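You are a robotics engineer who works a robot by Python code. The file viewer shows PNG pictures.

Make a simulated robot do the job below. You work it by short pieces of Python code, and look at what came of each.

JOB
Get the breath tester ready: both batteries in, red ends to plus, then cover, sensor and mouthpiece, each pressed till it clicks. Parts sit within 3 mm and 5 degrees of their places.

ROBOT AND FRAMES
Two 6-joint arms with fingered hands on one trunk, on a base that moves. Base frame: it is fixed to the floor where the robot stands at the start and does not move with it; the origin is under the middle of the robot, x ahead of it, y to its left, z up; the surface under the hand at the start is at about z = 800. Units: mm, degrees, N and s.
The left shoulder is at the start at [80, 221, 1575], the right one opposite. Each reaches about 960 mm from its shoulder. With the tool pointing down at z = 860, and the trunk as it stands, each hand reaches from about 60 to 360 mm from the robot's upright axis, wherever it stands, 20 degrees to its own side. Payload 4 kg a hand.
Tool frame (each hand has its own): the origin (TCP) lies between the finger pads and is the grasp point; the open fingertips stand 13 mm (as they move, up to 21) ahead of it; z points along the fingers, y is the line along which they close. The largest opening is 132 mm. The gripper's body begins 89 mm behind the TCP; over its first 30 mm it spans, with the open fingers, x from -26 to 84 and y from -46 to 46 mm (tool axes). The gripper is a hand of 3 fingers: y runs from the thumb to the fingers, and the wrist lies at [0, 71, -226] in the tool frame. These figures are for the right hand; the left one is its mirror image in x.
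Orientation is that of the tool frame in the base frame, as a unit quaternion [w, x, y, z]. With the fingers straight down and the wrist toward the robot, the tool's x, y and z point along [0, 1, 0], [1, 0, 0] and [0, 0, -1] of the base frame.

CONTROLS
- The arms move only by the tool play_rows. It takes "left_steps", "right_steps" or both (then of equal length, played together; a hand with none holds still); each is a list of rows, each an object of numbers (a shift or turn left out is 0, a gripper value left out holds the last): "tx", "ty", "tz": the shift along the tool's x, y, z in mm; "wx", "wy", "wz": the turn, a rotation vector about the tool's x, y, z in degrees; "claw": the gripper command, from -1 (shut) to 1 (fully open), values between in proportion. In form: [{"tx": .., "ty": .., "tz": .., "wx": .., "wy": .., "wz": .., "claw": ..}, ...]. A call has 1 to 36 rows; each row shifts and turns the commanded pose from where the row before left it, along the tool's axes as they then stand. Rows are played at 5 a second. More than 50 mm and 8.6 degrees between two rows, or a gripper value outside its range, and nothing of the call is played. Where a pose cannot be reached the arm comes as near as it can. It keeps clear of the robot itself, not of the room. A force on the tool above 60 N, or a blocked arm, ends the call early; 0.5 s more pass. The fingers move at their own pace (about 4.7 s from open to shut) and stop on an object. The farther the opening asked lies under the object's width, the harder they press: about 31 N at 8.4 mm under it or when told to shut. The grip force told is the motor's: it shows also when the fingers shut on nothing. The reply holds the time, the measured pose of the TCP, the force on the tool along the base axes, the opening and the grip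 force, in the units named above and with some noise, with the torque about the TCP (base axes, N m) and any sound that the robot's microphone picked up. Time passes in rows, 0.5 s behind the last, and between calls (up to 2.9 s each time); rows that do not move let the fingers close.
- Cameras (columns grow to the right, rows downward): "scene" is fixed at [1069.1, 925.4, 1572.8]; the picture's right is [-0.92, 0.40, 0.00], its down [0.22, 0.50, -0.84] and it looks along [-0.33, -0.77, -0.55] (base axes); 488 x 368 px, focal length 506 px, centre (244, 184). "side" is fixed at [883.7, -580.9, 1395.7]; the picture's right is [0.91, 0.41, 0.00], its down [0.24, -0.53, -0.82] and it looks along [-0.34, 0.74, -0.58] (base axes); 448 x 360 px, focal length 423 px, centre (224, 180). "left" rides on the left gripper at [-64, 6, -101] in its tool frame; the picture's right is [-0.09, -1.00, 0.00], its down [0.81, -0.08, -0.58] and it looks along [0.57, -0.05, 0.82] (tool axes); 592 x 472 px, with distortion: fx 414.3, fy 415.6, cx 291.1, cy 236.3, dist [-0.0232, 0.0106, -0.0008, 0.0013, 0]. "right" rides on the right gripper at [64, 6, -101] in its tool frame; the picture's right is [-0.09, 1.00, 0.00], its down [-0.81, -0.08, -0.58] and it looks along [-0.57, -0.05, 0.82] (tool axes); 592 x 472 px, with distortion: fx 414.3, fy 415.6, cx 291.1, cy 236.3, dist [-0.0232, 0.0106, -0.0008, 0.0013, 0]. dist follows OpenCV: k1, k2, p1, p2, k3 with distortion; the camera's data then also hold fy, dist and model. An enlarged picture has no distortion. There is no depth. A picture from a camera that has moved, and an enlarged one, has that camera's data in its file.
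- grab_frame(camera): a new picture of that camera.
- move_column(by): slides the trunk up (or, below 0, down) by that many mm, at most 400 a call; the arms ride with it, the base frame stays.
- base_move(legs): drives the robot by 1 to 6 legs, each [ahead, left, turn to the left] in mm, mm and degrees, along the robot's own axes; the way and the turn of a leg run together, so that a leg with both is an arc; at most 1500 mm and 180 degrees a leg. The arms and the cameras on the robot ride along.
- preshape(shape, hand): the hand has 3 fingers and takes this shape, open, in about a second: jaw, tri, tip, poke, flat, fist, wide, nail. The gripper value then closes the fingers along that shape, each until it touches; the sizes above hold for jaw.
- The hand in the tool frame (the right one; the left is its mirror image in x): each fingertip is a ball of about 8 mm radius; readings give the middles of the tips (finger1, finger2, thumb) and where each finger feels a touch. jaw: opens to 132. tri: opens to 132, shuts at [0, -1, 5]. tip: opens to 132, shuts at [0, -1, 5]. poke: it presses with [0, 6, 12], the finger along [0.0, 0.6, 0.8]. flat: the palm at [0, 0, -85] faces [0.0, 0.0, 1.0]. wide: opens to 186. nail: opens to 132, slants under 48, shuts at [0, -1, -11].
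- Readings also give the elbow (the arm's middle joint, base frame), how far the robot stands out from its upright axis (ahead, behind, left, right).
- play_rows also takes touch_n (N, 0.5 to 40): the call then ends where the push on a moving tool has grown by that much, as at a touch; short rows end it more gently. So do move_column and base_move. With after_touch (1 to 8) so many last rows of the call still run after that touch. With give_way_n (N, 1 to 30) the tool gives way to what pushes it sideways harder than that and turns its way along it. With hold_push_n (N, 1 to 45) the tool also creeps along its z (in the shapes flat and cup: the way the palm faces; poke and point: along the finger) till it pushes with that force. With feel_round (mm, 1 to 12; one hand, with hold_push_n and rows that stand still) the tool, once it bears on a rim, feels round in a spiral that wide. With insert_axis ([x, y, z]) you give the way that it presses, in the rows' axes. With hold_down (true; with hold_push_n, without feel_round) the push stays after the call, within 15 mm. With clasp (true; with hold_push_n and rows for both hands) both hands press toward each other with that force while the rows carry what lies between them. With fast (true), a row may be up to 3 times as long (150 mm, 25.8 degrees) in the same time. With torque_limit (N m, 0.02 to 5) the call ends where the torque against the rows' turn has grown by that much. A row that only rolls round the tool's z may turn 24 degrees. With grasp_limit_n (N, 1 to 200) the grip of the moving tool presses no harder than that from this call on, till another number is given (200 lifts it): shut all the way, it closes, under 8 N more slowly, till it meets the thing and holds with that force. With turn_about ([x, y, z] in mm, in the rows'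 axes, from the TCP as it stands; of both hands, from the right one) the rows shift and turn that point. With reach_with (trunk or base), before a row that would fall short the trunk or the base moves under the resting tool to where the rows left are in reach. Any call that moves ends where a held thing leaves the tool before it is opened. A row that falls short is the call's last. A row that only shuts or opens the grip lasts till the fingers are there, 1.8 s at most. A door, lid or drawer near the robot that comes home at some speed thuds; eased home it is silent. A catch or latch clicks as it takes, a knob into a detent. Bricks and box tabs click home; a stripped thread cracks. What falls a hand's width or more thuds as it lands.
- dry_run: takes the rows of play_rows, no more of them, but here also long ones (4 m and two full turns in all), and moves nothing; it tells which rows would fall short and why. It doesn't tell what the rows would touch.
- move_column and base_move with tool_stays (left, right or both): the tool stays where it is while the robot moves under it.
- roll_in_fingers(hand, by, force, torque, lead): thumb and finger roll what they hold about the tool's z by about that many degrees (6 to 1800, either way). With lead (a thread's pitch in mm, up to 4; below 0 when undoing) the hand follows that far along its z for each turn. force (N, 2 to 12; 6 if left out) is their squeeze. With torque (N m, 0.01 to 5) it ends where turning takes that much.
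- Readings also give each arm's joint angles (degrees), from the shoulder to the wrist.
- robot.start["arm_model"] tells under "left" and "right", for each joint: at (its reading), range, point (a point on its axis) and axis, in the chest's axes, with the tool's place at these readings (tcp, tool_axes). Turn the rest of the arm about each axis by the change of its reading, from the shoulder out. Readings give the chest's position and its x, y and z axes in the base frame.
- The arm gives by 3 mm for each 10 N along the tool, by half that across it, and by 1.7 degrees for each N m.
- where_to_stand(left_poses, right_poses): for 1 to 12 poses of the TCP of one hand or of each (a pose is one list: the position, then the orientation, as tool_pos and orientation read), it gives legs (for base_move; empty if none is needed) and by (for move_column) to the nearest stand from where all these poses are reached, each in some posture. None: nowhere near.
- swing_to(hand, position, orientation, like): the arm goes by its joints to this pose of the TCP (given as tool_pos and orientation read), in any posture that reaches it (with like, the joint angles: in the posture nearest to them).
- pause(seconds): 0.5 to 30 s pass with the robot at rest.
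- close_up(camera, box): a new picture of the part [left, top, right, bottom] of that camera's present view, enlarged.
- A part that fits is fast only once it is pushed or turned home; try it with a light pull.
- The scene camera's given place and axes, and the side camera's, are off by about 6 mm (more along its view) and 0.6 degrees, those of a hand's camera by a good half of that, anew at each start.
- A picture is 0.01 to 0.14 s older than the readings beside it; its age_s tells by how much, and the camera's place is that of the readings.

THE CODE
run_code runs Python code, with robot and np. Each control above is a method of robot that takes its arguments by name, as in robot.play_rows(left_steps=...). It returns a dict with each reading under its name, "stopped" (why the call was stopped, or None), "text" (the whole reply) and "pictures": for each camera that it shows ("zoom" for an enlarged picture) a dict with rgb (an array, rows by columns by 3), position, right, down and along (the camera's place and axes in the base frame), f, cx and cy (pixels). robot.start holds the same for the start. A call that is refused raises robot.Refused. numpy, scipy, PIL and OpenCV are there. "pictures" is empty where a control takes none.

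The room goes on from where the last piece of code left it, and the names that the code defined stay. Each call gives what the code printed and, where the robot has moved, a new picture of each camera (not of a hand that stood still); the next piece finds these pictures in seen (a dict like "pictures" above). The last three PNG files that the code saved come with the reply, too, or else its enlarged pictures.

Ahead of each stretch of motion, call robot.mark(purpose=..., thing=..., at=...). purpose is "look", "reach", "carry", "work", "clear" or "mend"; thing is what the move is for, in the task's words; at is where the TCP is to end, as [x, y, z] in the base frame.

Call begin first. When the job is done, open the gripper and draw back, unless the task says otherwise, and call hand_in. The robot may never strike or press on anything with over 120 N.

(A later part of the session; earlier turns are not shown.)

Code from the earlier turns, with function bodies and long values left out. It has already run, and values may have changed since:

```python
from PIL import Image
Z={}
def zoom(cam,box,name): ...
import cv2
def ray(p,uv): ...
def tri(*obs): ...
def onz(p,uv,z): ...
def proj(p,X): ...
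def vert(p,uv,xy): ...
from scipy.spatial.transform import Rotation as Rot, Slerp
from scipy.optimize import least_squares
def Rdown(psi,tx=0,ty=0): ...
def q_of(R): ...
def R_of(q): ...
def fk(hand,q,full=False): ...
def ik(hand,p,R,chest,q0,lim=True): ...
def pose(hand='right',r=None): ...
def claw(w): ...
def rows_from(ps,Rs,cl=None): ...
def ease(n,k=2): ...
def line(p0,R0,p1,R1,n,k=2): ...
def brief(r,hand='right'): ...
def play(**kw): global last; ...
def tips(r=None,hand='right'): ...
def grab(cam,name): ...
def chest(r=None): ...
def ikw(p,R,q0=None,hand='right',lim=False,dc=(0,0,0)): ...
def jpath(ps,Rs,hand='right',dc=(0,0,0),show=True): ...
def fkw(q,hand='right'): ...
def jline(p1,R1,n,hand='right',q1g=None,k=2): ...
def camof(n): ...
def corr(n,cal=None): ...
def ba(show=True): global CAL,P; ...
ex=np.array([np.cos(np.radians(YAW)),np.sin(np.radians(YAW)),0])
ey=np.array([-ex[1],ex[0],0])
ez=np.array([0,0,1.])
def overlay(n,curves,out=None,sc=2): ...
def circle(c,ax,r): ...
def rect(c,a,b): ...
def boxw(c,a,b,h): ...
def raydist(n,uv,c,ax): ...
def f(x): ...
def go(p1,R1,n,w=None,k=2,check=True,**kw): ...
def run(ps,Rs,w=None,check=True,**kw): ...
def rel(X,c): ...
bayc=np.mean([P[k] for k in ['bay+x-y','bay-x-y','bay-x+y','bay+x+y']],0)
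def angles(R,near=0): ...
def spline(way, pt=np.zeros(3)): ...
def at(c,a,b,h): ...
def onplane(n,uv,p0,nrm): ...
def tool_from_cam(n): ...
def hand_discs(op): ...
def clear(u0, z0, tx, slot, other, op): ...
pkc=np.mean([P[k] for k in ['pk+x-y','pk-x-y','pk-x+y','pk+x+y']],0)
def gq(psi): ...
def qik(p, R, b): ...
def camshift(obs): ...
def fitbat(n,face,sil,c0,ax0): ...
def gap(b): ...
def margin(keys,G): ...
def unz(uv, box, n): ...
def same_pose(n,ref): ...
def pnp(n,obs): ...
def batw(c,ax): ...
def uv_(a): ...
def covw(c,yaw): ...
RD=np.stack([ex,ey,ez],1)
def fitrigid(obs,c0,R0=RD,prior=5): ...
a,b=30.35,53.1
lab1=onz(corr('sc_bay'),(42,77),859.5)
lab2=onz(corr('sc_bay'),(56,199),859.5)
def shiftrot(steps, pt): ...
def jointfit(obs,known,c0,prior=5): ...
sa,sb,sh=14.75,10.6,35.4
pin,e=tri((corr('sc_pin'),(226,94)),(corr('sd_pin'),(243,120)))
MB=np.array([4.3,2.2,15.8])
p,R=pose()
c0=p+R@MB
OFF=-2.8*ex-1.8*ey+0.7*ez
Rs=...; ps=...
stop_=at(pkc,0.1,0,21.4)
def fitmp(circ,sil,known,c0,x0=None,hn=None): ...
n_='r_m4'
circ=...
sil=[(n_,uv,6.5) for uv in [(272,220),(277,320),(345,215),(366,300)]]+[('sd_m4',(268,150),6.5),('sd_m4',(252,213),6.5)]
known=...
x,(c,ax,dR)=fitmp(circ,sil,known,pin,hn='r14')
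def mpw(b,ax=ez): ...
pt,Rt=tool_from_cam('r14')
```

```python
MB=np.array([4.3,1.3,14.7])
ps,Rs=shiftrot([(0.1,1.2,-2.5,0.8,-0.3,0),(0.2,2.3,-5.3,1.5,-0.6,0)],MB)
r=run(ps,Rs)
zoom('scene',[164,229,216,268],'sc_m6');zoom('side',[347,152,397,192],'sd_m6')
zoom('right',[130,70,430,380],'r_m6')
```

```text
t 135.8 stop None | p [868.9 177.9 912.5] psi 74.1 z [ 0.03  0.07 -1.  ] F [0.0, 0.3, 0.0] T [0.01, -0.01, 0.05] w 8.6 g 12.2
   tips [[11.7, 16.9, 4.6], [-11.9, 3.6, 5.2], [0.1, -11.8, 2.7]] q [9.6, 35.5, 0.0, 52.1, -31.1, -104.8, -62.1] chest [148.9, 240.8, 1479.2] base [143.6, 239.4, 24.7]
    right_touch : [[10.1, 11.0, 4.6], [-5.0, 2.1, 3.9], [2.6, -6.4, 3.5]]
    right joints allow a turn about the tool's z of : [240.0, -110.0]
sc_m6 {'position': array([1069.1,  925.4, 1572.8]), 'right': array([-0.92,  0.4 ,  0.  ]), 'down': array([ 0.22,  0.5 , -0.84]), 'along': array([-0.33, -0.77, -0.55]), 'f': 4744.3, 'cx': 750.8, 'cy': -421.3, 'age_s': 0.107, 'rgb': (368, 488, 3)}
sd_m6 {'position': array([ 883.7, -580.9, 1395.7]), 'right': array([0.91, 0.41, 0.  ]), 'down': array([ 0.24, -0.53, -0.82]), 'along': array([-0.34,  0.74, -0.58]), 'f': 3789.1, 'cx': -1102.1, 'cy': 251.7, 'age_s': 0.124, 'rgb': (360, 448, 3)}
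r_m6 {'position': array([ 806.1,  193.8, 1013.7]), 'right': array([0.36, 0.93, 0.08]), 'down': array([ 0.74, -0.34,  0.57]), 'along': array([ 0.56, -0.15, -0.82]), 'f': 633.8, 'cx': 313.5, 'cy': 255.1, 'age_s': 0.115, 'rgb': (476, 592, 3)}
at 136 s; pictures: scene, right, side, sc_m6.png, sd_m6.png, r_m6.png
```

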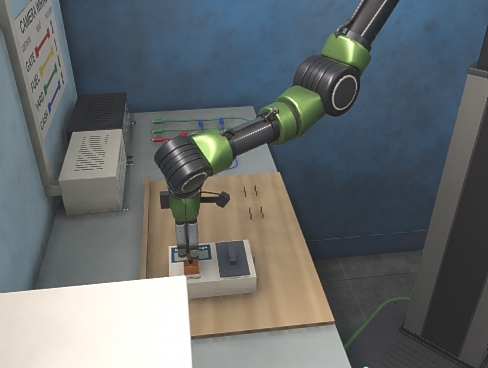

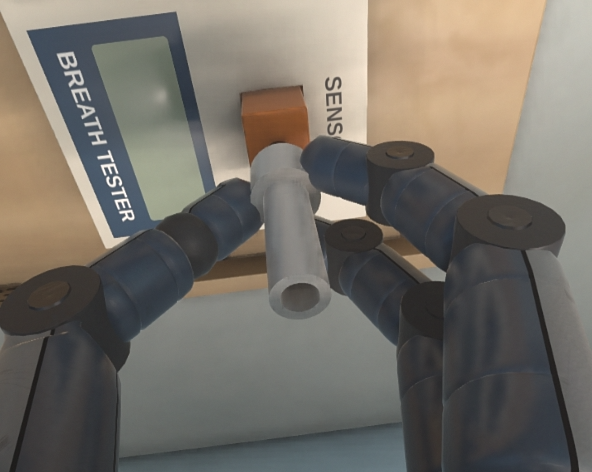

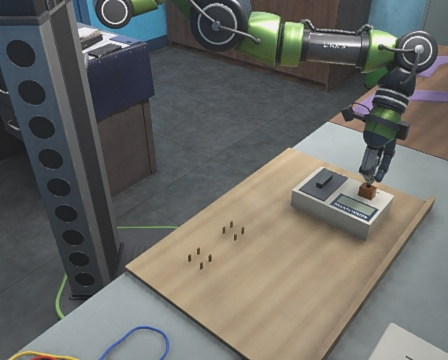

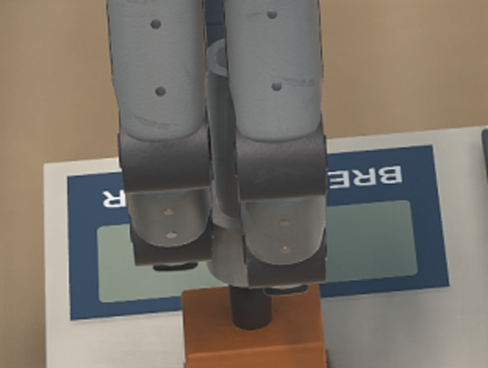

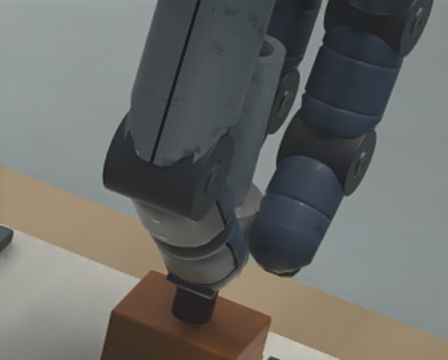

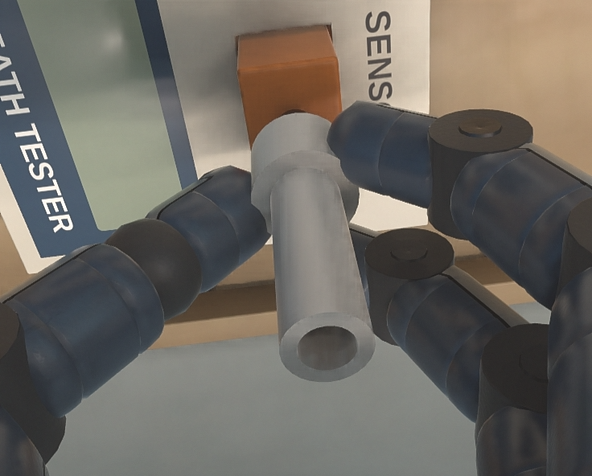

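```python
Z['r15']=seen['right'];same_pose('r_m6','r15')
n_='r_m6'
circ=[(n_,uv,55.2,6.5) for uv in [(279,347),(375,345),(327,312),(328,382)]]+[(n_,uv,0,10) for uv in [(300,113),(265,127)]]+[(n_,uv,16,10) for uv in [(300,151),(251,195),(359,200)]]+[('sd_m6',(286,51),55.2,6.5),('sd_m6',(268,34),55.2,6.5),('sd_m6',(264,203),16,10),('sc_m6',(243,286),0,10),('sc_m6',(216,279),0,10),('sc_m6',(224,75),55.2,6.5)]
sil=[(n_,uv,6.5) for uv in [(272,220),(277,320),(345,215),(366,300)]]
known=[(n_,(235,36),P['pk-x-y']),(n_,(331,24),P['pk-x+y']),(n_,(238,70),at(stop_,-sa,-sb,0)),(n_,(339,57),at(stop_,-sa,sb,0)),('r15',(26,30),lab1),('r15',(177,11),lab2),('r15',(107,249),P['dev+x-y'])]
x,(c,ax,dR)=fitmp(circ,sil,known,pin,x0=[0,0,3],hn='r15')
if np.hypot(x[0],x[1])<1.6:
    z_before=pose()[0][2]
    ps,Rs=shiftrot([(-0.8*x[0],-0.8*x[1],-z,0,0,0) for z in np.arange(1,16,1.5)],MB)
    r=run(ps,Rs,touch_n=3)
    print('sunk',z_before-pose()[0][2])
    zoom('scene',[164,231,216,270],'sc_m7');zoom('side',[347,154,397,194],'sd_m7')
    zoom('right',[130,70,430,380],'r_m7')
```

```text
mp [-0.43 -0.3   3.71  0.33  0.57] cam [-3.66 -0.63 -0.34 -0.25  0.06 -0.03] 
res [ 0.1 -0.2 -0.  -0.1  0.1 -0.1 -0.1 -0.1  0.  -0.   0.1 -0.1 -0.2  0.   0.3 -0.2  0.1 -0.1 -0.1 -0.3  0.  -0.1 -0.2  0.  -0.  -0.3 -0.1 -0.1  0.1 -0.1  0.1
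 -0.2  0.2 -0.1  0.7  0.1  0.   0.2 -0.2  0.3]
sd [0.22 0.22 0.13 0.36 0.31]
t 138.3 stop stopped in row 10 (right hand): the force on the tool changed by as much as was asked; the commanded pose now lies on the row's line, as far along as the tool got | p [870.2 178.1 900.8] psi 74.1 z [ 0.03  0.07 -1.  ] F [0.5, -1.7, 1.9] T [-0.03, 0.02, 0.01] w 8.2 g 18.2
   tips [[12.3, 15.5, 4.4], [-12.2, 3.3, 3.4], [0.1, -11.8, 2.7]] q [9.6, 36.2, 0.0, 48.9, -30.7, -102.7, -60.8] chest [149.0, 240.6, 1479.2] base [143.6, 239.4, 24.7]
    right_touch : [[9.9, 10.4, 3.9], [-4.4, 2.0, 3.8], [1.3, -5.7, 3.7]]
    right joints allow a turn about the tool's z of : [240.0, -110.0]
    stopped in row 10 (right hand) : the force on the tool changed by as much as was asked; the commanded pose now lies on the row's line, as far along as the tool got
sunk 11.700000000000045
sc_m7 {'position': array([1069.1,  925.4, 1572.8]), 'right': array([-0.92,  0.4 ,  0.  ]), 'down': array([ 0.22,  0.5 , -0.84]), 'along': array([-0.33, -0.77, -0.55]), 'f': 4744.3, 'cx': 750.8, 'cy': -440.1, 'age_s': 0.107, 'rgb': (368, 488, 3)}
sd_m7 {'position': array([ 883.7, -580.9, 1395.7]), 'right': array([0.91, 0.41, 0.  ]), 'down': array([ 0.24, -0.53, -0.82]), 'along': array([-0.34,  0.74, -0.58]), 'f': 3789.1, 'cx': -1102.1, 'cy': 233.8, 'age_s': 0.124, 'rgb': (360, 448, 3)}
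r_m7 {'position': array([ 807.5,  193.2, 1001.2]), 'right': array([0.36, 0.93, 0.08]), 'down': array([ 0.74, -0.34,  0.57]), 'along': array([ 0.56, -0.15, -0.81]), 'f': 633.8, 'cx': 313.5, 'cy': 255.1, 'age_s': 0.114, 'rgb': (476, 592, 3)}
at 138 s; pictures: scene, right, side, sc_m7.png, sd_m7.png, r_m7.png
```

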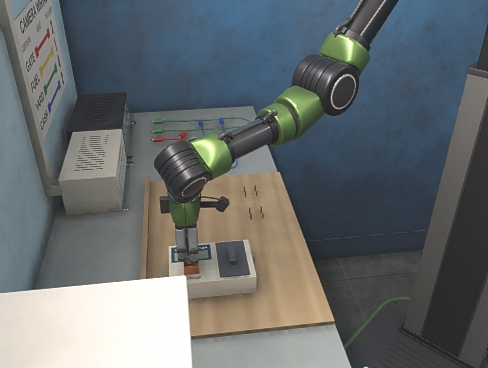

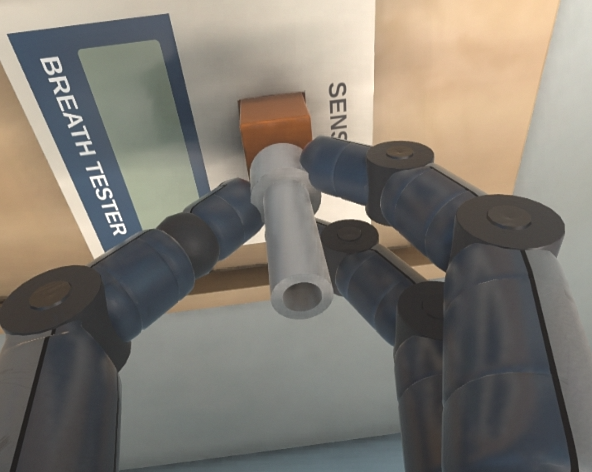

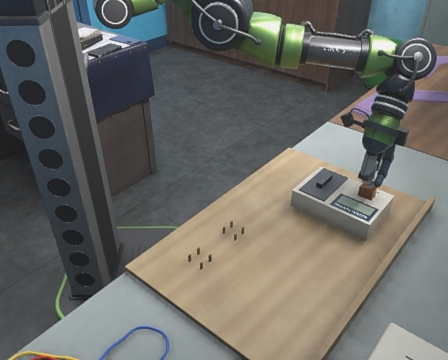

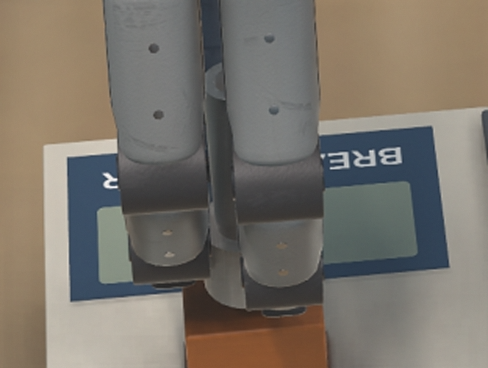

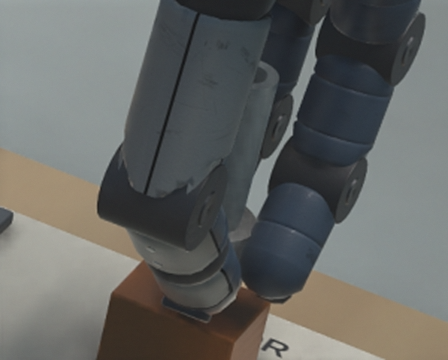

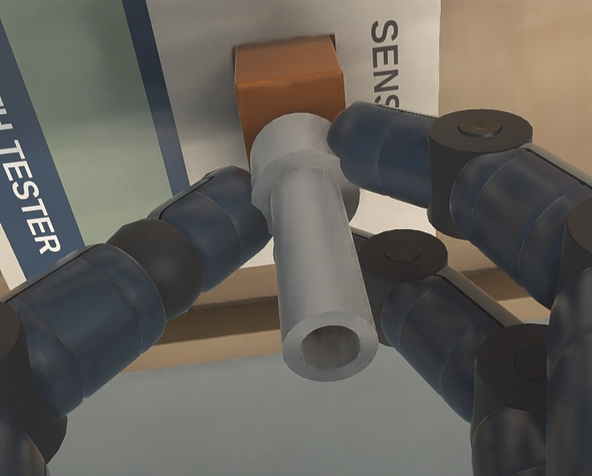

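```python
robot.mark(purpose="work",thing="mouthpiece",at=(pose()[0]+[0,0,-6]).tolist())
z_before=pose()[0][2]
ps,Rs=shiftrot([(0,-0.3,-z,0,0,0) for z in np.r_[0.5,np.arange(2,19,1.6)]],MB)
r=run(ps,Rs,w=0,touch_n=20,grasp_limit_n=24)
print('sunk',z_before-pose()[0][2])
zoom('scene',[164,233,216,272],'sc_m8');zoom('side',[347,156,397,196],'sd_m8')
zoom('right',[130,70,430,380],'r_m8')
```

```text
t 141.2 stop None | p [871.8 176.8 892. ] psi 74.2 z [ 0.03  0.08 -1.  ] F [-4.8, -5.2, 17.6] T [0.07, 0.12, 0.05] w 10.3 g 23.9
   tips [[12.1, 15.6, 4.1], [-11.8, -2.9, 1.4], [-0.7, -9.2, 2.0]] q [9.7, 37.6, 0.0, 44.7, -30.4, -100.1, -59.4] chest [144.3, 239.0, 1480.5] base [143.5, 239.4, 24.7]
    right_touch : [[9.4, 11.9, 3.5], None, [0.7, -5.3, 2.0]]
    right joints allow a turn about the tool's z of : [30.0, -110.0]
    heard : snap
sunk 8.799999999999955
sc_m8 {'position': array([1069.1,  925.4, 1572.8]), 'right': array([-0.92,  0.4 ,  0.  ]), 'down': array([ 0.22,  0.5 , -0.84]), 'along': array([-0.33, -0.77, -0.55]), 'f': 4744.3, 'cx': 750.8, 'cy': -458.8, 'age_s': 0.118, 'rgb': (368, 488, 3)}
sd_m8 {'position': array([ 883.7, -580.9, 1395.7]), 'right': array([0.91, 0.41, 0.  ]), 'down': array([ 0.24, -0.53, -0.82]), 'along': array([-0.34,  0.74, -0.58]), 'f': 3789.1, 'cx': -1102.1, 'cy': 215.8, 'age_s': 0.102, 'rgb': (360, 448, 3)}
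r_m8 {'position': array([806.4, 194.6, 992.2]), 'right': array([0.36, 0.93, 0.09]), 'down': array([ 0.74, -0.34,  0.58]), 'along': array([ 0.56, -0.14, -0.81]), 'f': 633.8, 'cx': 313.5, 'cy': 255.1, 'age_s': 0.125, 'rgb': (476, 592, 3)}
at 141 s; pictures: scene, right, side, sc_m8.png, sd_m8.png, r_m8.png
```

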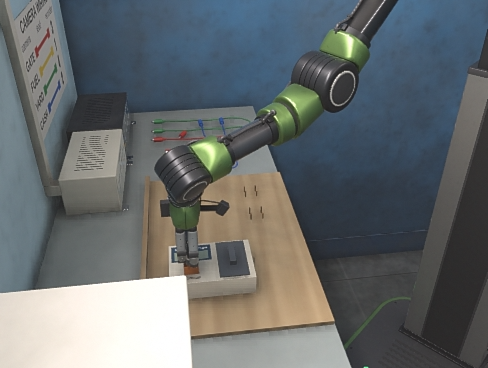

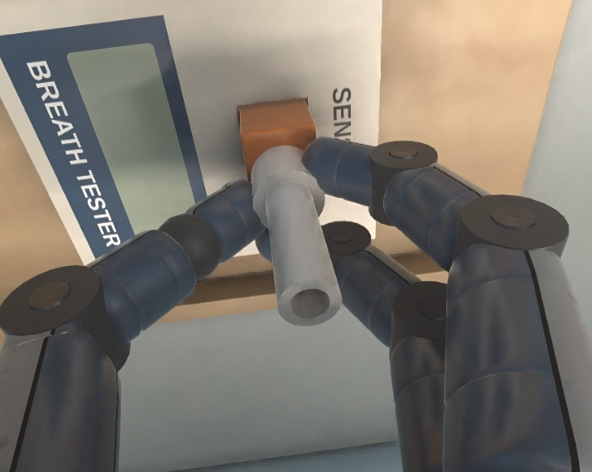

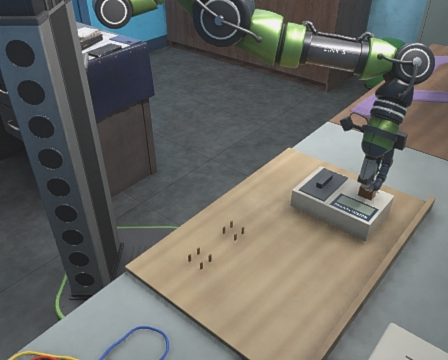

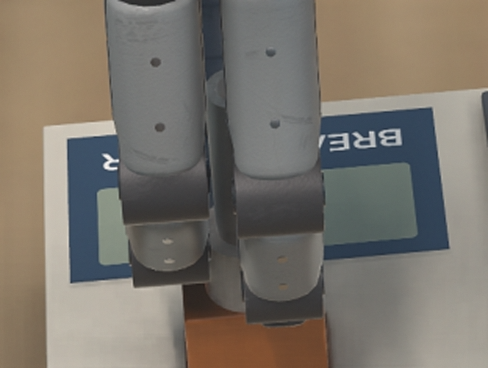

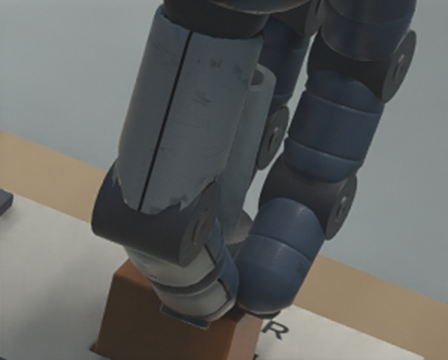

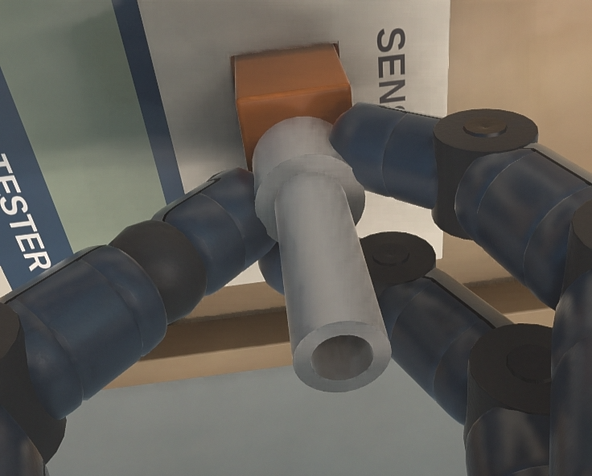

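```python
ps,Rs=shiftrot([(0,-0.6,z,0,0,0) for z in (3,6,8.5,10,10,10,10)],MB)
r=run(ps,Rs)
zoom('scene',[164,233,216,272],'sc_m9');zoom('side',[347,156,397,196],'sd_m9')
zoom('right',[130,70,430,380],'r_m9')
```

```text
t 142.7 stop None | p [870.1 177.8 893.4] psi 74.1 z [ 0.03  0.08 -1.  ] F [-0.7, -2.5, 1.0] T [0.02, 0.01, -0.03] w 10.3 g 24.1
   tips [[11.6, 16.9, 5.2], [-11.8, -2.9, 1.4], [0.5, -10.1, 1.1]] q [9.7, 36.7, 0.0, 46.8, -30.5, -101.3, -60.1] chest [148.0, 239.3, 1480.0] base [143.6, 239.4, 24.7]
    left_mean force : [0.36, -0.39, 0.36]
    right_mean force : [-0.62, -2.85, 2.16]
    right_touch : [[10.3, 12.1, 3.8], None, [1.2, -5.6, 0.9]]
    right joints allow a turn about the tool's z of : [50.0, -110.0]
sc_m9 {'position': array([1069.1,  925.4, 1572.8]), 'right': array([-0.92,  0.4 ,  0.  ]), 'down': array([ 0.22,  0.5 , -0.84]), 'along': array([-0.33, -0.77, -0.55]), 'f': 4744.3, 'cx': 750.8, 'cy': -458.8, 'age_s': 0.1, 'rgb': (368, 488, 3)}
sd_m9 {'position': array([ 883.7, -580.9, 1395.7]), 'right': array([0.91, 0.41, 0.  ]), 'down': array([ 0.24, -0.53, -0.82]), 'along': array([-0.34,  0.74, -0.58]), 'f': 3789.1, 'cx': -1102.1, 'cy': 215.8, 'age_s': 0.118, 'rgb': (360, 448, 3)}
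r_m9 {'position': array([807.3, 193.4, 994.9]), 'right': array([0.36, 0.93, 0.08]), 'down': array([ 0.75, -0.34,  0.57]), 'along': array([ 0.56, -0.14, -0.82]), 'f': 633.8, 'cx': 313.5, 'cy': 255.1, 'age_s': 0.108, 'rgb': (476, 592, 3)}
at 143 s; pictures: scene, side, sc_m9.png, sd_m9.png, r_m9.png
```

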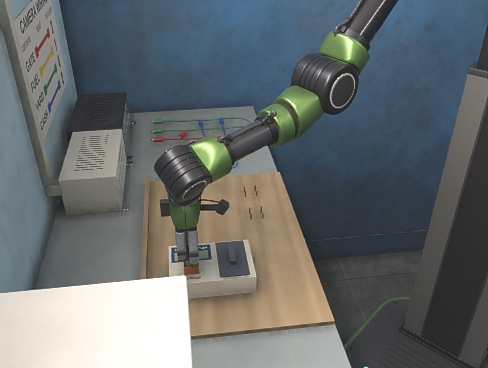

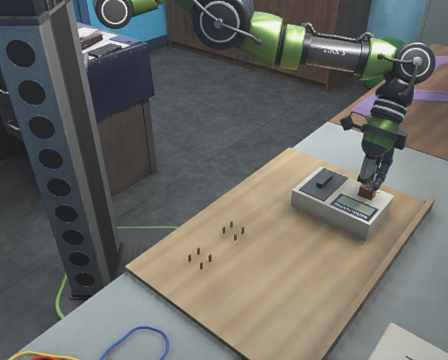

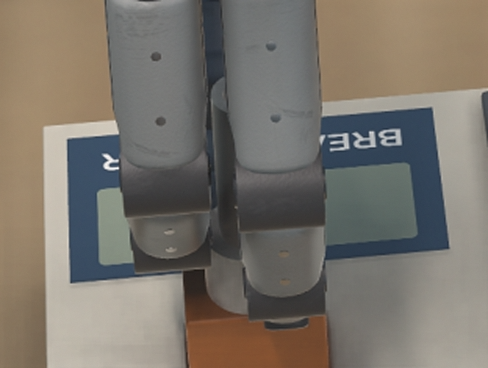

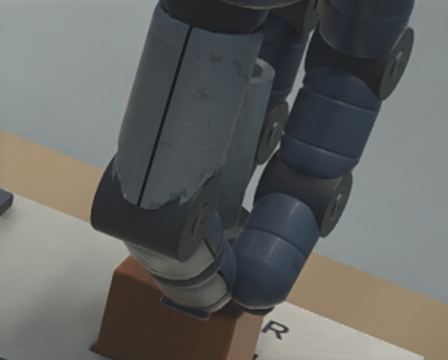

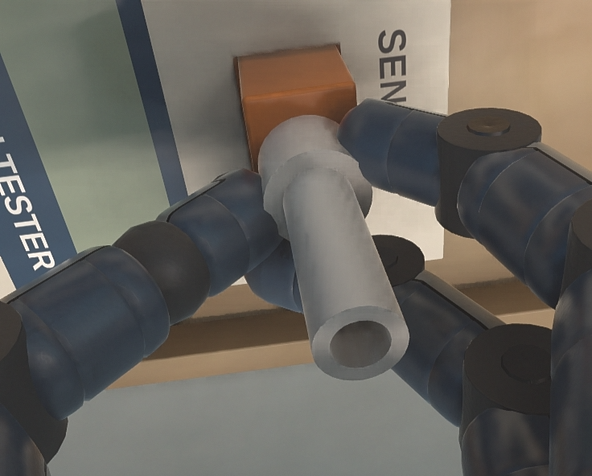

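```python
ps,Rs=shiftrot([(0,-0.6,z,0,0,0) for z in (1.5,3,3,3,3)],MB)
r=run(ps,Rs,w=0,grasp_limit_n=12)
zoom('scene',[164,233,216,272],'sc_m10');zoom('side',[347,156,397,196],'sd_m10')
zoom('right',[130,70,430,380],'r_m10')
```

```text
t 144.1 stop None | p [870.2 177.4 895.1] psi 74.1 z [ 0.03  0.08 -1.  ] F [-0.4, -0.2, -1.6] T [0.0, -0.01, 0.0] w 7.9 g 8.6
   tips [[12.6, 17.9, 6.3], [-11.8, -0.8, 2.1], [-0.4, -10.4, 2.5]] q [9.7, 36.3, 0.0, 47.8, -30.6, -101.8, -60.4] chest [148.5, 239.7, 1480.0] base [143.5, 239.4, 24.7]
    left_mean force : [-0.22, 0.03, -0.19]
    right_mean force : [-0.28, -0.89, -1.33]
    right_touch : [[8.7, 13.4, 4.5], None, [0.2, -4.8, 2.7]]
    right joints allow a turn about the tool's z of : [240.0, -110.0]
sc_m10 {'position': array([1069.1,  925.4, 1572.8]), 'right': array([-0.92,  0.4 ,  0.  ]), 'down': array([ 0.22,  0.5 , -0.84]), 'along': array([-0.33, -0.77, -0.55]), 'f': 4744.3, 'cx': 750.8, 'cy': -458.8, 'age_s': 0.106, 'rgb': (368, 488, 3)}
sd_m10 {'position': array([ 883.7, -580.9, 1395.7]), 'right': array([0.91, 0.41, 0.  ]), 'down': array([ 0.24, -0.53, -0.82]), 'along': array([-0.34,  0.74, -0.58]), 'f': 3789.1, 'cx': -1102.1, 'cy': 215.8, 'age_s': 0.123, 'rgb': (360, 448, 3)}
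r_m10 {'position': array([806.6, 192.5, 995.8]), 'right': array([0.36, 0.93, 0.08]), 'down': array([ 0.74, -0.34,  0.57]), 'along': array([ 0.56, -0.14, -0.81]), 'f': 633.8, 'cx': 313.5, 'cy': 255.1, 'age_s': 0.113, 'rgb': (476, 592, 3)}
at 144 s; pictures: scene, side, sc_m10.png, sd_m10.png, r_m10.png
```

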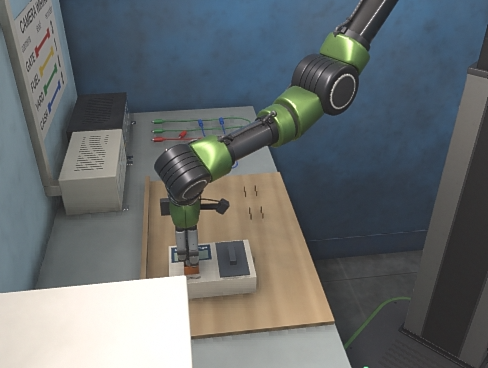

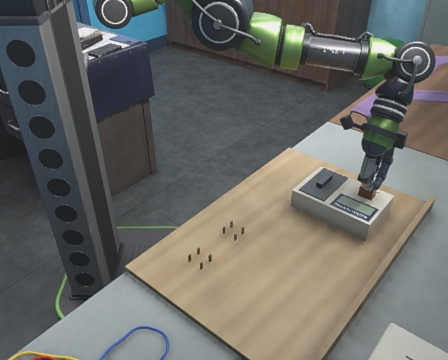

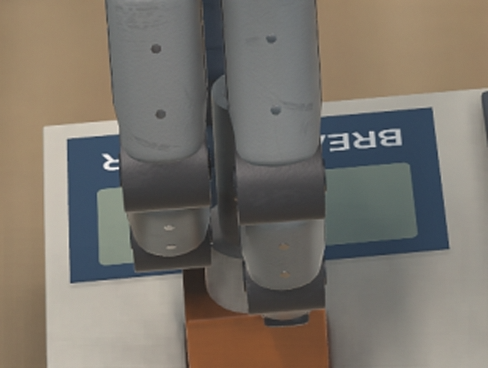

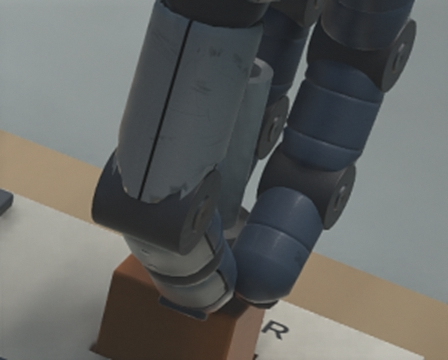

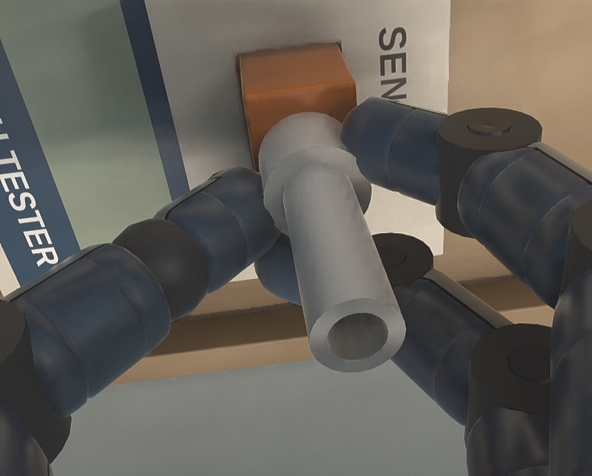

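```python
p,R=pose()
ps,Rs=spline([(1,p,(74.1,-4.6,0)),(6,at(p,0,1.5,1),(74.1,-4.6,0)),(10,at(p,-14,3,38),(76,-4.6,0)),(14,at(p,-75,0,62),(88,-4.6,0)),(20,np.array([660,150,1000]),(110,-4.6,0))])
robot.mark(purpose="clear",thing="mouthpiece",at=ps[-1].tolist())
r=run(ps,Rs,w=60)
zoom('scene',[155,222,271,309],'sc_end');zoom('side',[285,148,400,240],'sd_end')
```

```text
t 148.6 stop None | p [ 658.6  149.2 1002. ] psi -249.8 z [-0.02  0.07 -1.  ] F [-0.2, 0.0, 0.1] T [-0.02, 0.03, 0.0] w 59.8 g 0.1
   tips [[12.3, 39.5, 5.2], [-12.4, 37.3, 4.4], [0.8, -39.6, 4.3]] q [3.7, -1.0, 0.0, 119.2, -39.3, -112.9, -106.5] chest [148.1, 240.4, 1479.5] base [143.6, 239.4, 24.7]
    right joints allow a turn about the tool's z of : [0.0, -70.0]
sc_end {'position': array([1069.1,  925.4, 1572.8]), 'right': array([-0.92,  0.4 ,  0.  ]), 'down': array([ 0.22,  0.5 , -0.84]), 'along': array([-0.33, -0.77, -0.55]), 'f': 2126.7, 'cx': 374.4, 'cy': -158.9, 'age_s': 0.106, 'rgb': (368, 488, 3)}
sd_end {'position': array([ 883.7, -580.9, 1395.7]), 'right': array([0.91, 0.41, 0.  ]), 'down': array([ 0.24, -0.53, -0.82]), 'along': array([-0.34,  0.74, -0.58]), 'f': 1647.4, 'cx': -237.6, 'cy': 125.5, 'age_s': 0.124, 'rgb': (360, 448, 3)}
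at 149 s; pictures: scene, right, side, sc_end.png, sd_end.png
```

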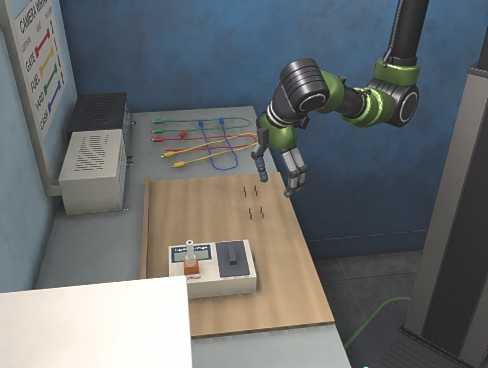

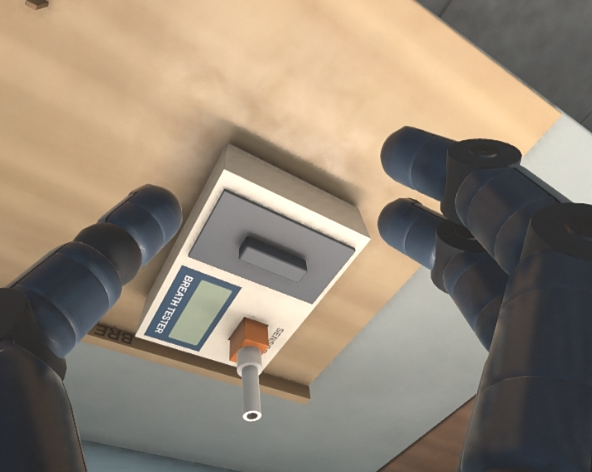

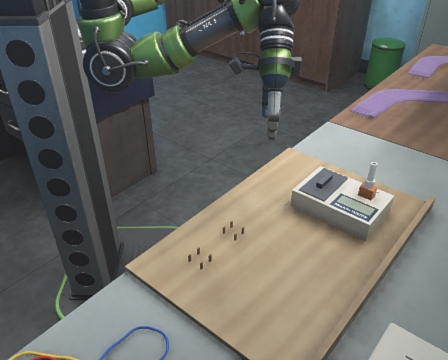

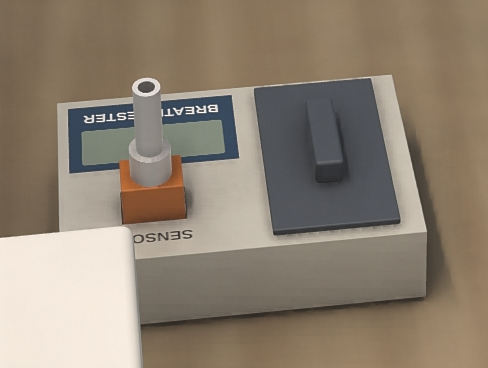

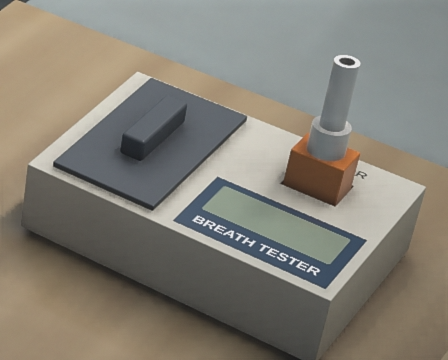

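```python
top,e=tri((corr('sc_end'),(146,87)),(corr('sd_end'),(347,61.5)));print('mp top rel sensor top',rel(top,stop_),e)
x=fitrigid([('sc_end',(254,88),(a,-b,0)),('sc_end',(371,78),(-a,-b,0)),('sc_end',(272,231),(a,b,0)),('sc_end',(401,220),(-a,b,0)),('sd_end',(53,163),(-a,-b,0)),('sd_end',(154,206),(a,-b,0)),('sd_end',(247,116),(a,b,0)),('sd_end',(151,77),(-a,b,0))],bayc)
zoom('scene',[163,235,221,279],'sc_e2');zoom('side',[343,157,398,201],'sd_e2')
cv=mpw(stop_)+[rect(stop_,sa*ex,sb*ey)]
overlay('sc_e2',cv);overlay('sd_e2',cv)
```

```text
mp top rel sensor top [-0.58  3.09 55.36] [0.2, 0.2]
fit [ 0.03  0.14  3.94  0.15 -0.19  0.04] [0.16 0.38 0.98 0.55 0.59 0.25 0.27 0.63]
sc_e2 {'position': array([1069.1,  925.4, 1572.8]), 'right': array([-0.92,  0.4 ,  0.  ]), 'down': array([ 0.22,  0.5 , -0.84]), 'along': array([-0.33, -0.77, -0.55]), 'f': 4228.1, 'cx': 678.9, 'cy': -426.5, 'age_s': 0.106, 'rgb': (368, 488, 3)}
sd_e2 {'position': array([ 883.7, -580.9, 1395.7]), 'right': array([0.91, 0.41, 0.  ]), 'down': array([ 0.24, -0.53, -0.82]), 'along': array([-0.34,  0.74, -0.58]), 'f': 3444.7, 'cx': -969.3, 'cy': 188.1, 'age_s': 0.124, 'rgb': (360, 448, 3)}
at 149 s; pictures: sd_e2.png, ov_sc_e2.png, ov_sd_e2.png
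```

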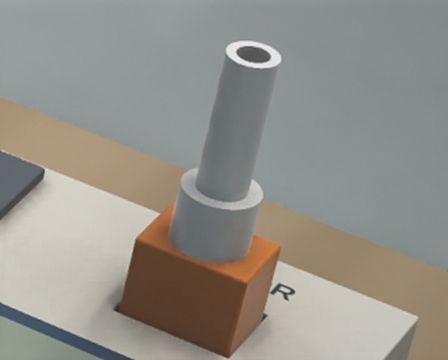

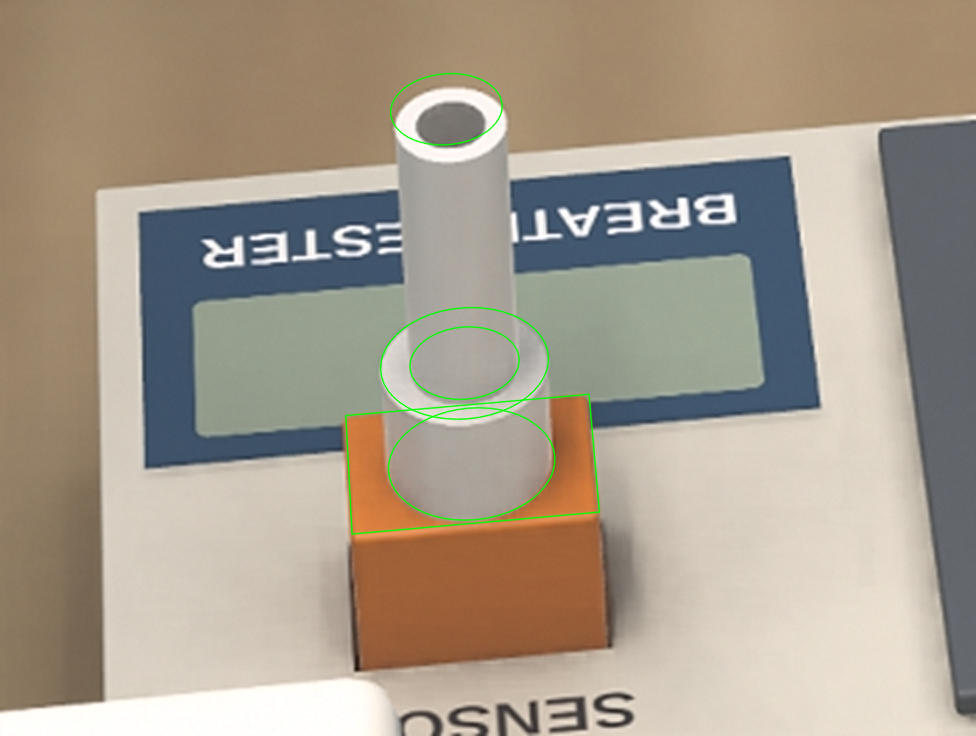

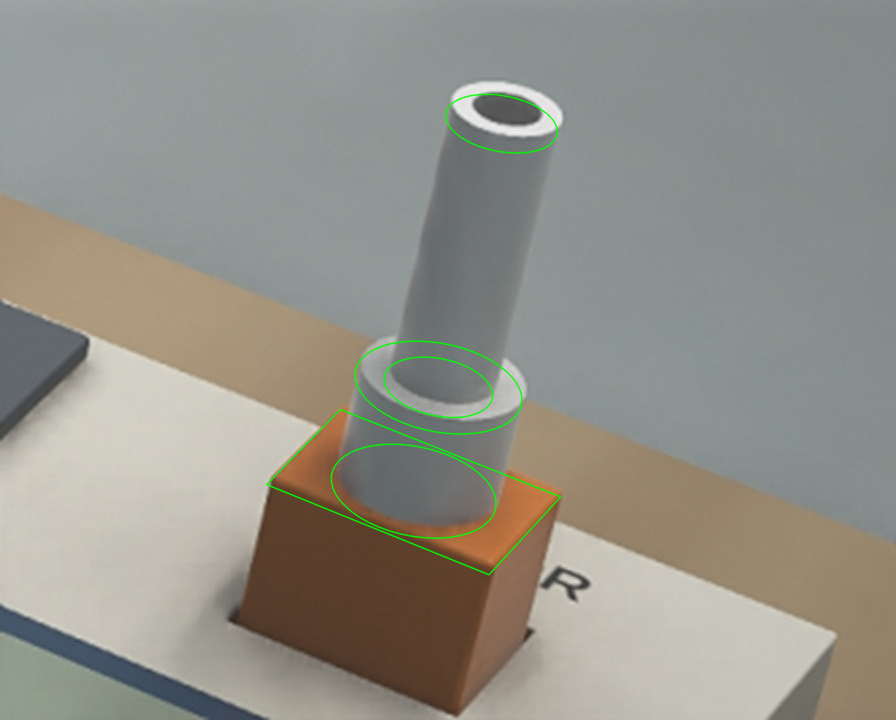

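```python
last=robot.pause(seconds=2);brief(last)
zoom('scene',[163,235,221,279],'sc_e3');zoom('side',[343,157,398,201],'sd_e3');zoom('right',[165,300,335,436],'r_e3')
for n_ in ('sc_e3','sd_e3','r_e3'):
    Image.fromarray(cv2.resize(Z[n_]['rgb'],None,fx=2,fy=2,interpolation=cv2.INTER_CUBIC)).save('big_'+n_+'.png')
```

```text
t 150.6 stop None | p [ 658.7  149.2 1002.1] psi -250.0 z [-0.02  0.07 -1.  ] F [-0.5, 0.3, -0.2] T [0.03, -0.02, 0.0] w 59.8 g 0.0
   tips [[12.3, 39.5, 5.2], [-12.4, 37.3, 4.4], [0.8, -39.6, 4.3]] q [3.7, -0.9, 0.0, 119.2, -39.3, -113.0, -106.5] chest [148.2, 240.5, 1479.5] base [143.6, 239.4, 24.7]
    left_mean force : [-0.04, -0.01, -0.17]
    right_mean force : [-0.03, 0.18, 0.11]
sc_e3 {'position': array([1069.1,  925.4, 1572.8]), 'right': array([-0.92,  0.4 ,  0.  ]), 'down': array([ 0.22,  0.5 , -0.84]), 'along': array([-0.33, -0.77, -0.55]), 'f': 4228.1, 'cx': 678.9, 'cy': -426.5, 'age_s': 0.114, 'rgb': (368, 488, 3)}
sd_e3 {'position': array([ 883.7, -580.9, 1395.7]), 'right': array([0.91, 0.41, 0.  ]), 'down': array([ 0.24, -0.53, -0.82]), 'along': array([-0.34,  0.74, -0.58]), 'f': 3444.7, 'cx': -969.3, 'cy': 188.1, 'age_s': 0.098, 'rgb': (360, 448, 3)}
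r_e3 {'position': array([ 598.8,  125.9, 1103.6]), 'right': array([-0.25,  0.96,  0.08]), 'down': array([0.8 , 0.17, 0.57]), 'along': array([ 0.54,  0.21, -0.82]), 'f': 1431.7, 'cx': 439.9, 'cy': -218.9, 'age_s': 0.122, 'rgb': (476, 592, 3)}
at 151 s; pictures: scene, side, big_sc_e3.png, big_sd_e3.png, big_r_e3.png
```

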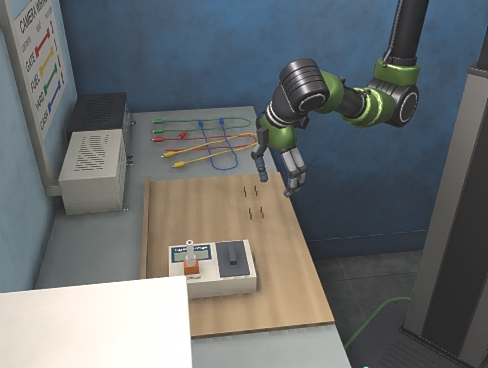

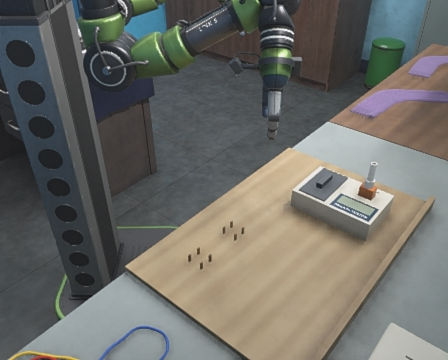

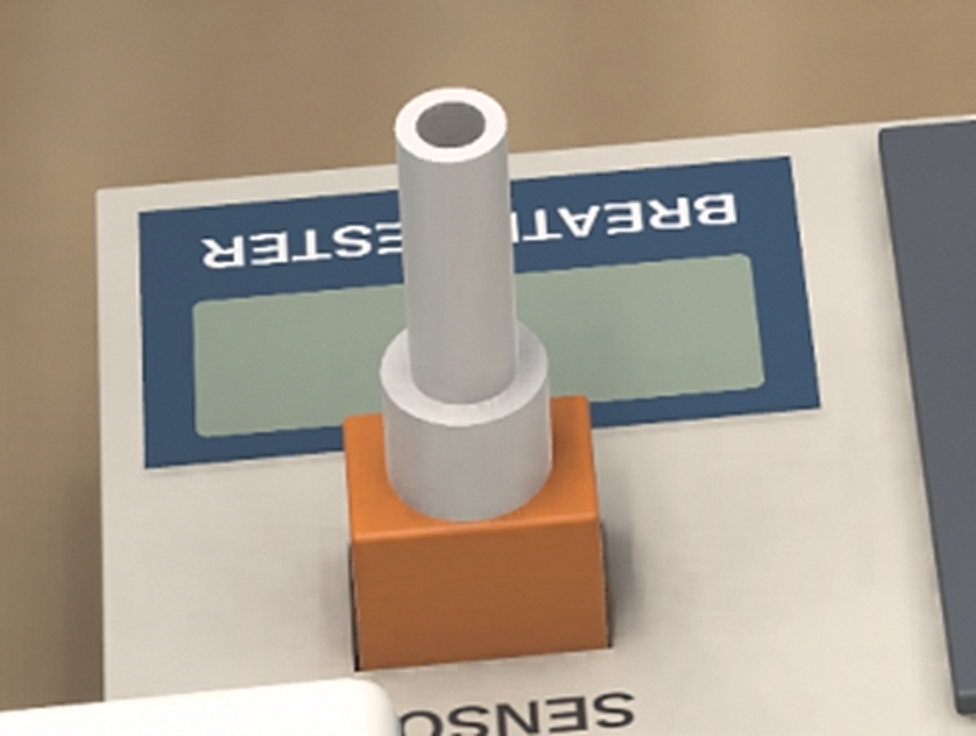

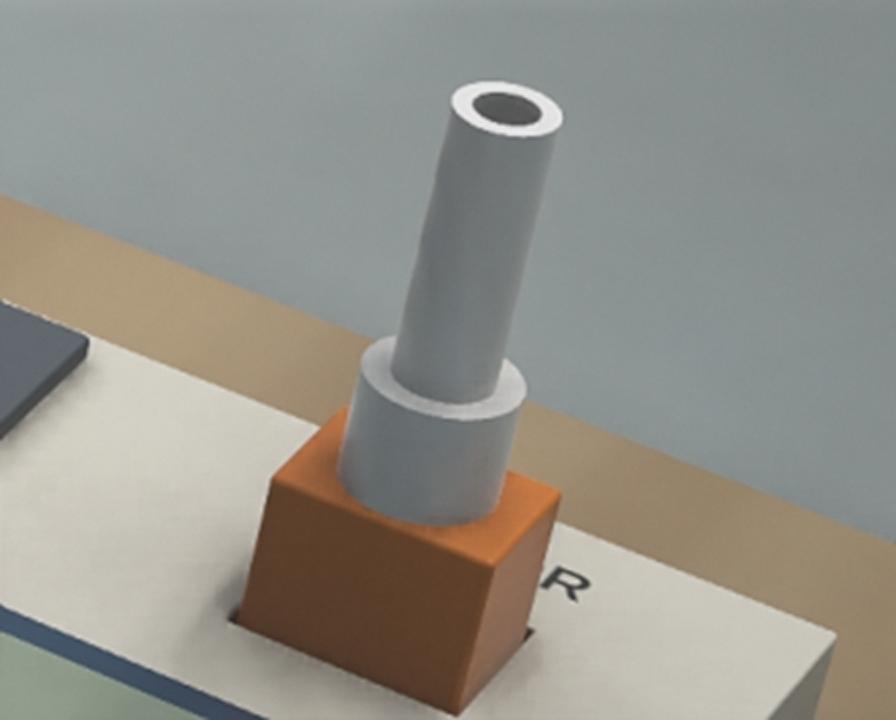

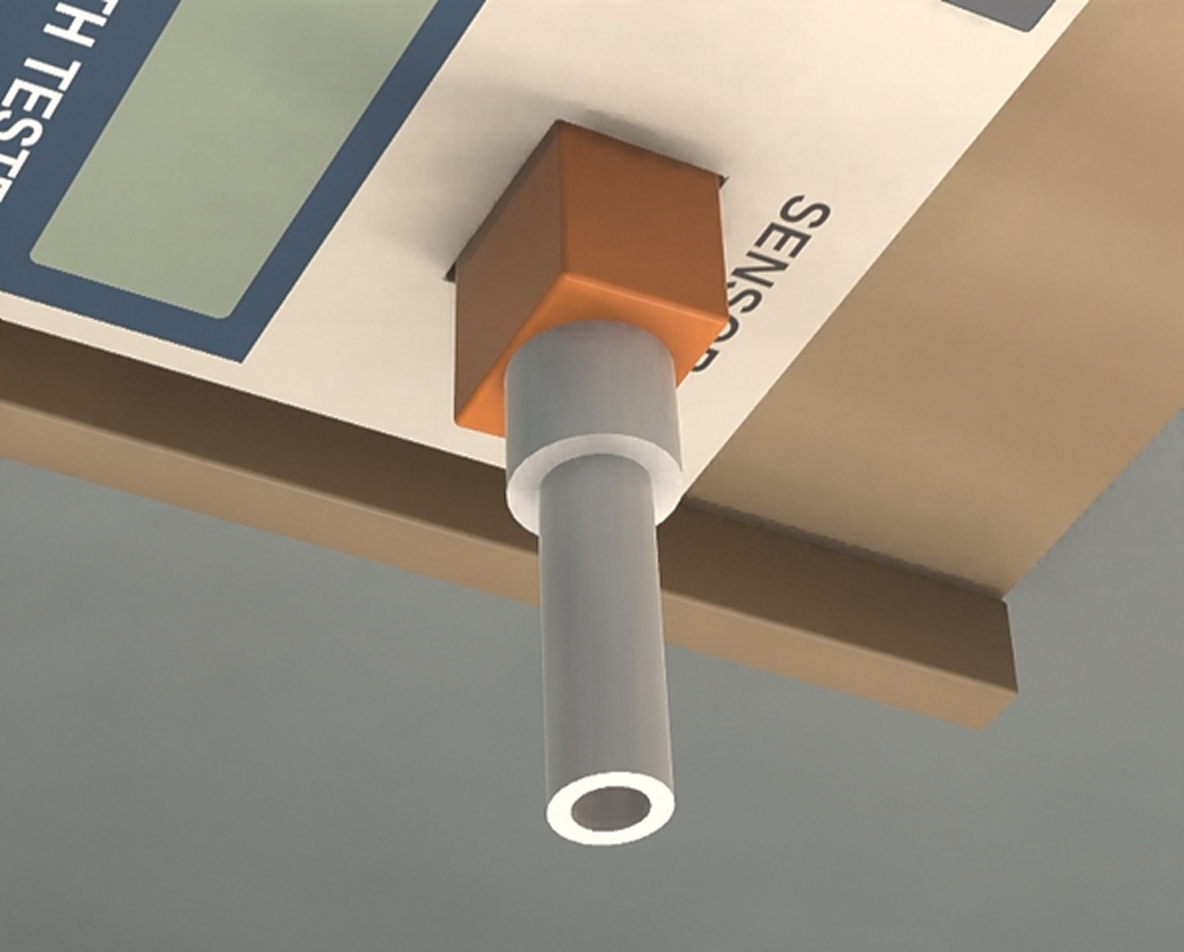

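```python
h=lambda u,v:(u/2,v/2)
known=[('r_e3',h(557,120),P['pk-x-y']),('r_e3',h(728,178),P['pk-x+y']),('r_e3',h(442,278),P['pk+x-y'])]
xs=jointfit([('sc_e3',h(343,418),(sa,-sb,0)),('sc_e3',h(588,396),(-sa,-sb,0)),('sc_e3',h(600,516),(-sa,sb,0)),('sc_e3',h(350,539),(sa,sb,0)),('sd_e3',h(272,480),(-sa,-sb,0)),('sd_e3',h(493,569),(sa,-sb,0)),('sd_e3',h(562,492),(sa,sb,0)),('r_e3',h(566,270),(-sa,-sb,0)),('r_e3',h(729,321),(-sa,sb,0)),('r_e3',h(452,423),(sa,-sb,0))],known,pkc)
circ=[('sc_e3',h(451,124),55.2,0),('sd_e3',h(507,109),55.2,0),('r_e3',h(611,808),55.2,0),('sc_e3',h(465,368),16,0),('sd_e3',h(443,376),16,0),('r_e3',h(594,488),16,0),('sc_e3',h(466,520),0,10),('sd_e3',h(435,524),0,10),('r_e3',h(595,321),0,10)]
x,_=fitmp(circ,[],known,at(pkc,0,0,21.4),x0=[0,0,0],hn='r_e3')
```

```text
fit [ 0.14  0.89 21.6  -0.71  0.08  0.24] cam [-0.99 -0.87 -1.03 -0.01  0.    0.02] [0.15 0.08 0.15 0.15 0.22 0.05 0.23 0.16 0.03 0.04 0.17 0.07 0.19]
mp [ 0.14  0.94  0.76 -0.76  2.4 ] cam [-2.41 -1.18  0.8   0.01  0.07  0.01] 
res [-0.3  0.2 -0.1  0.5 -0.  -0.  -0.  -0.2 -0.1 -0.1  0.1 -0.   0.1 -0.  -0.   0.1 -0.1  0.1 -0.4 -0.4 -0.4 -0.  -0.1 -0.   0.1  0.1  0.2 -0.1  0.1 -0.1]
sd [0.21 0.22 0.11 0.31 0.37]
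at 151 s; pictures: none, as the robot has not moved
```

Request:
hand_in()

```text
Handed in.
```

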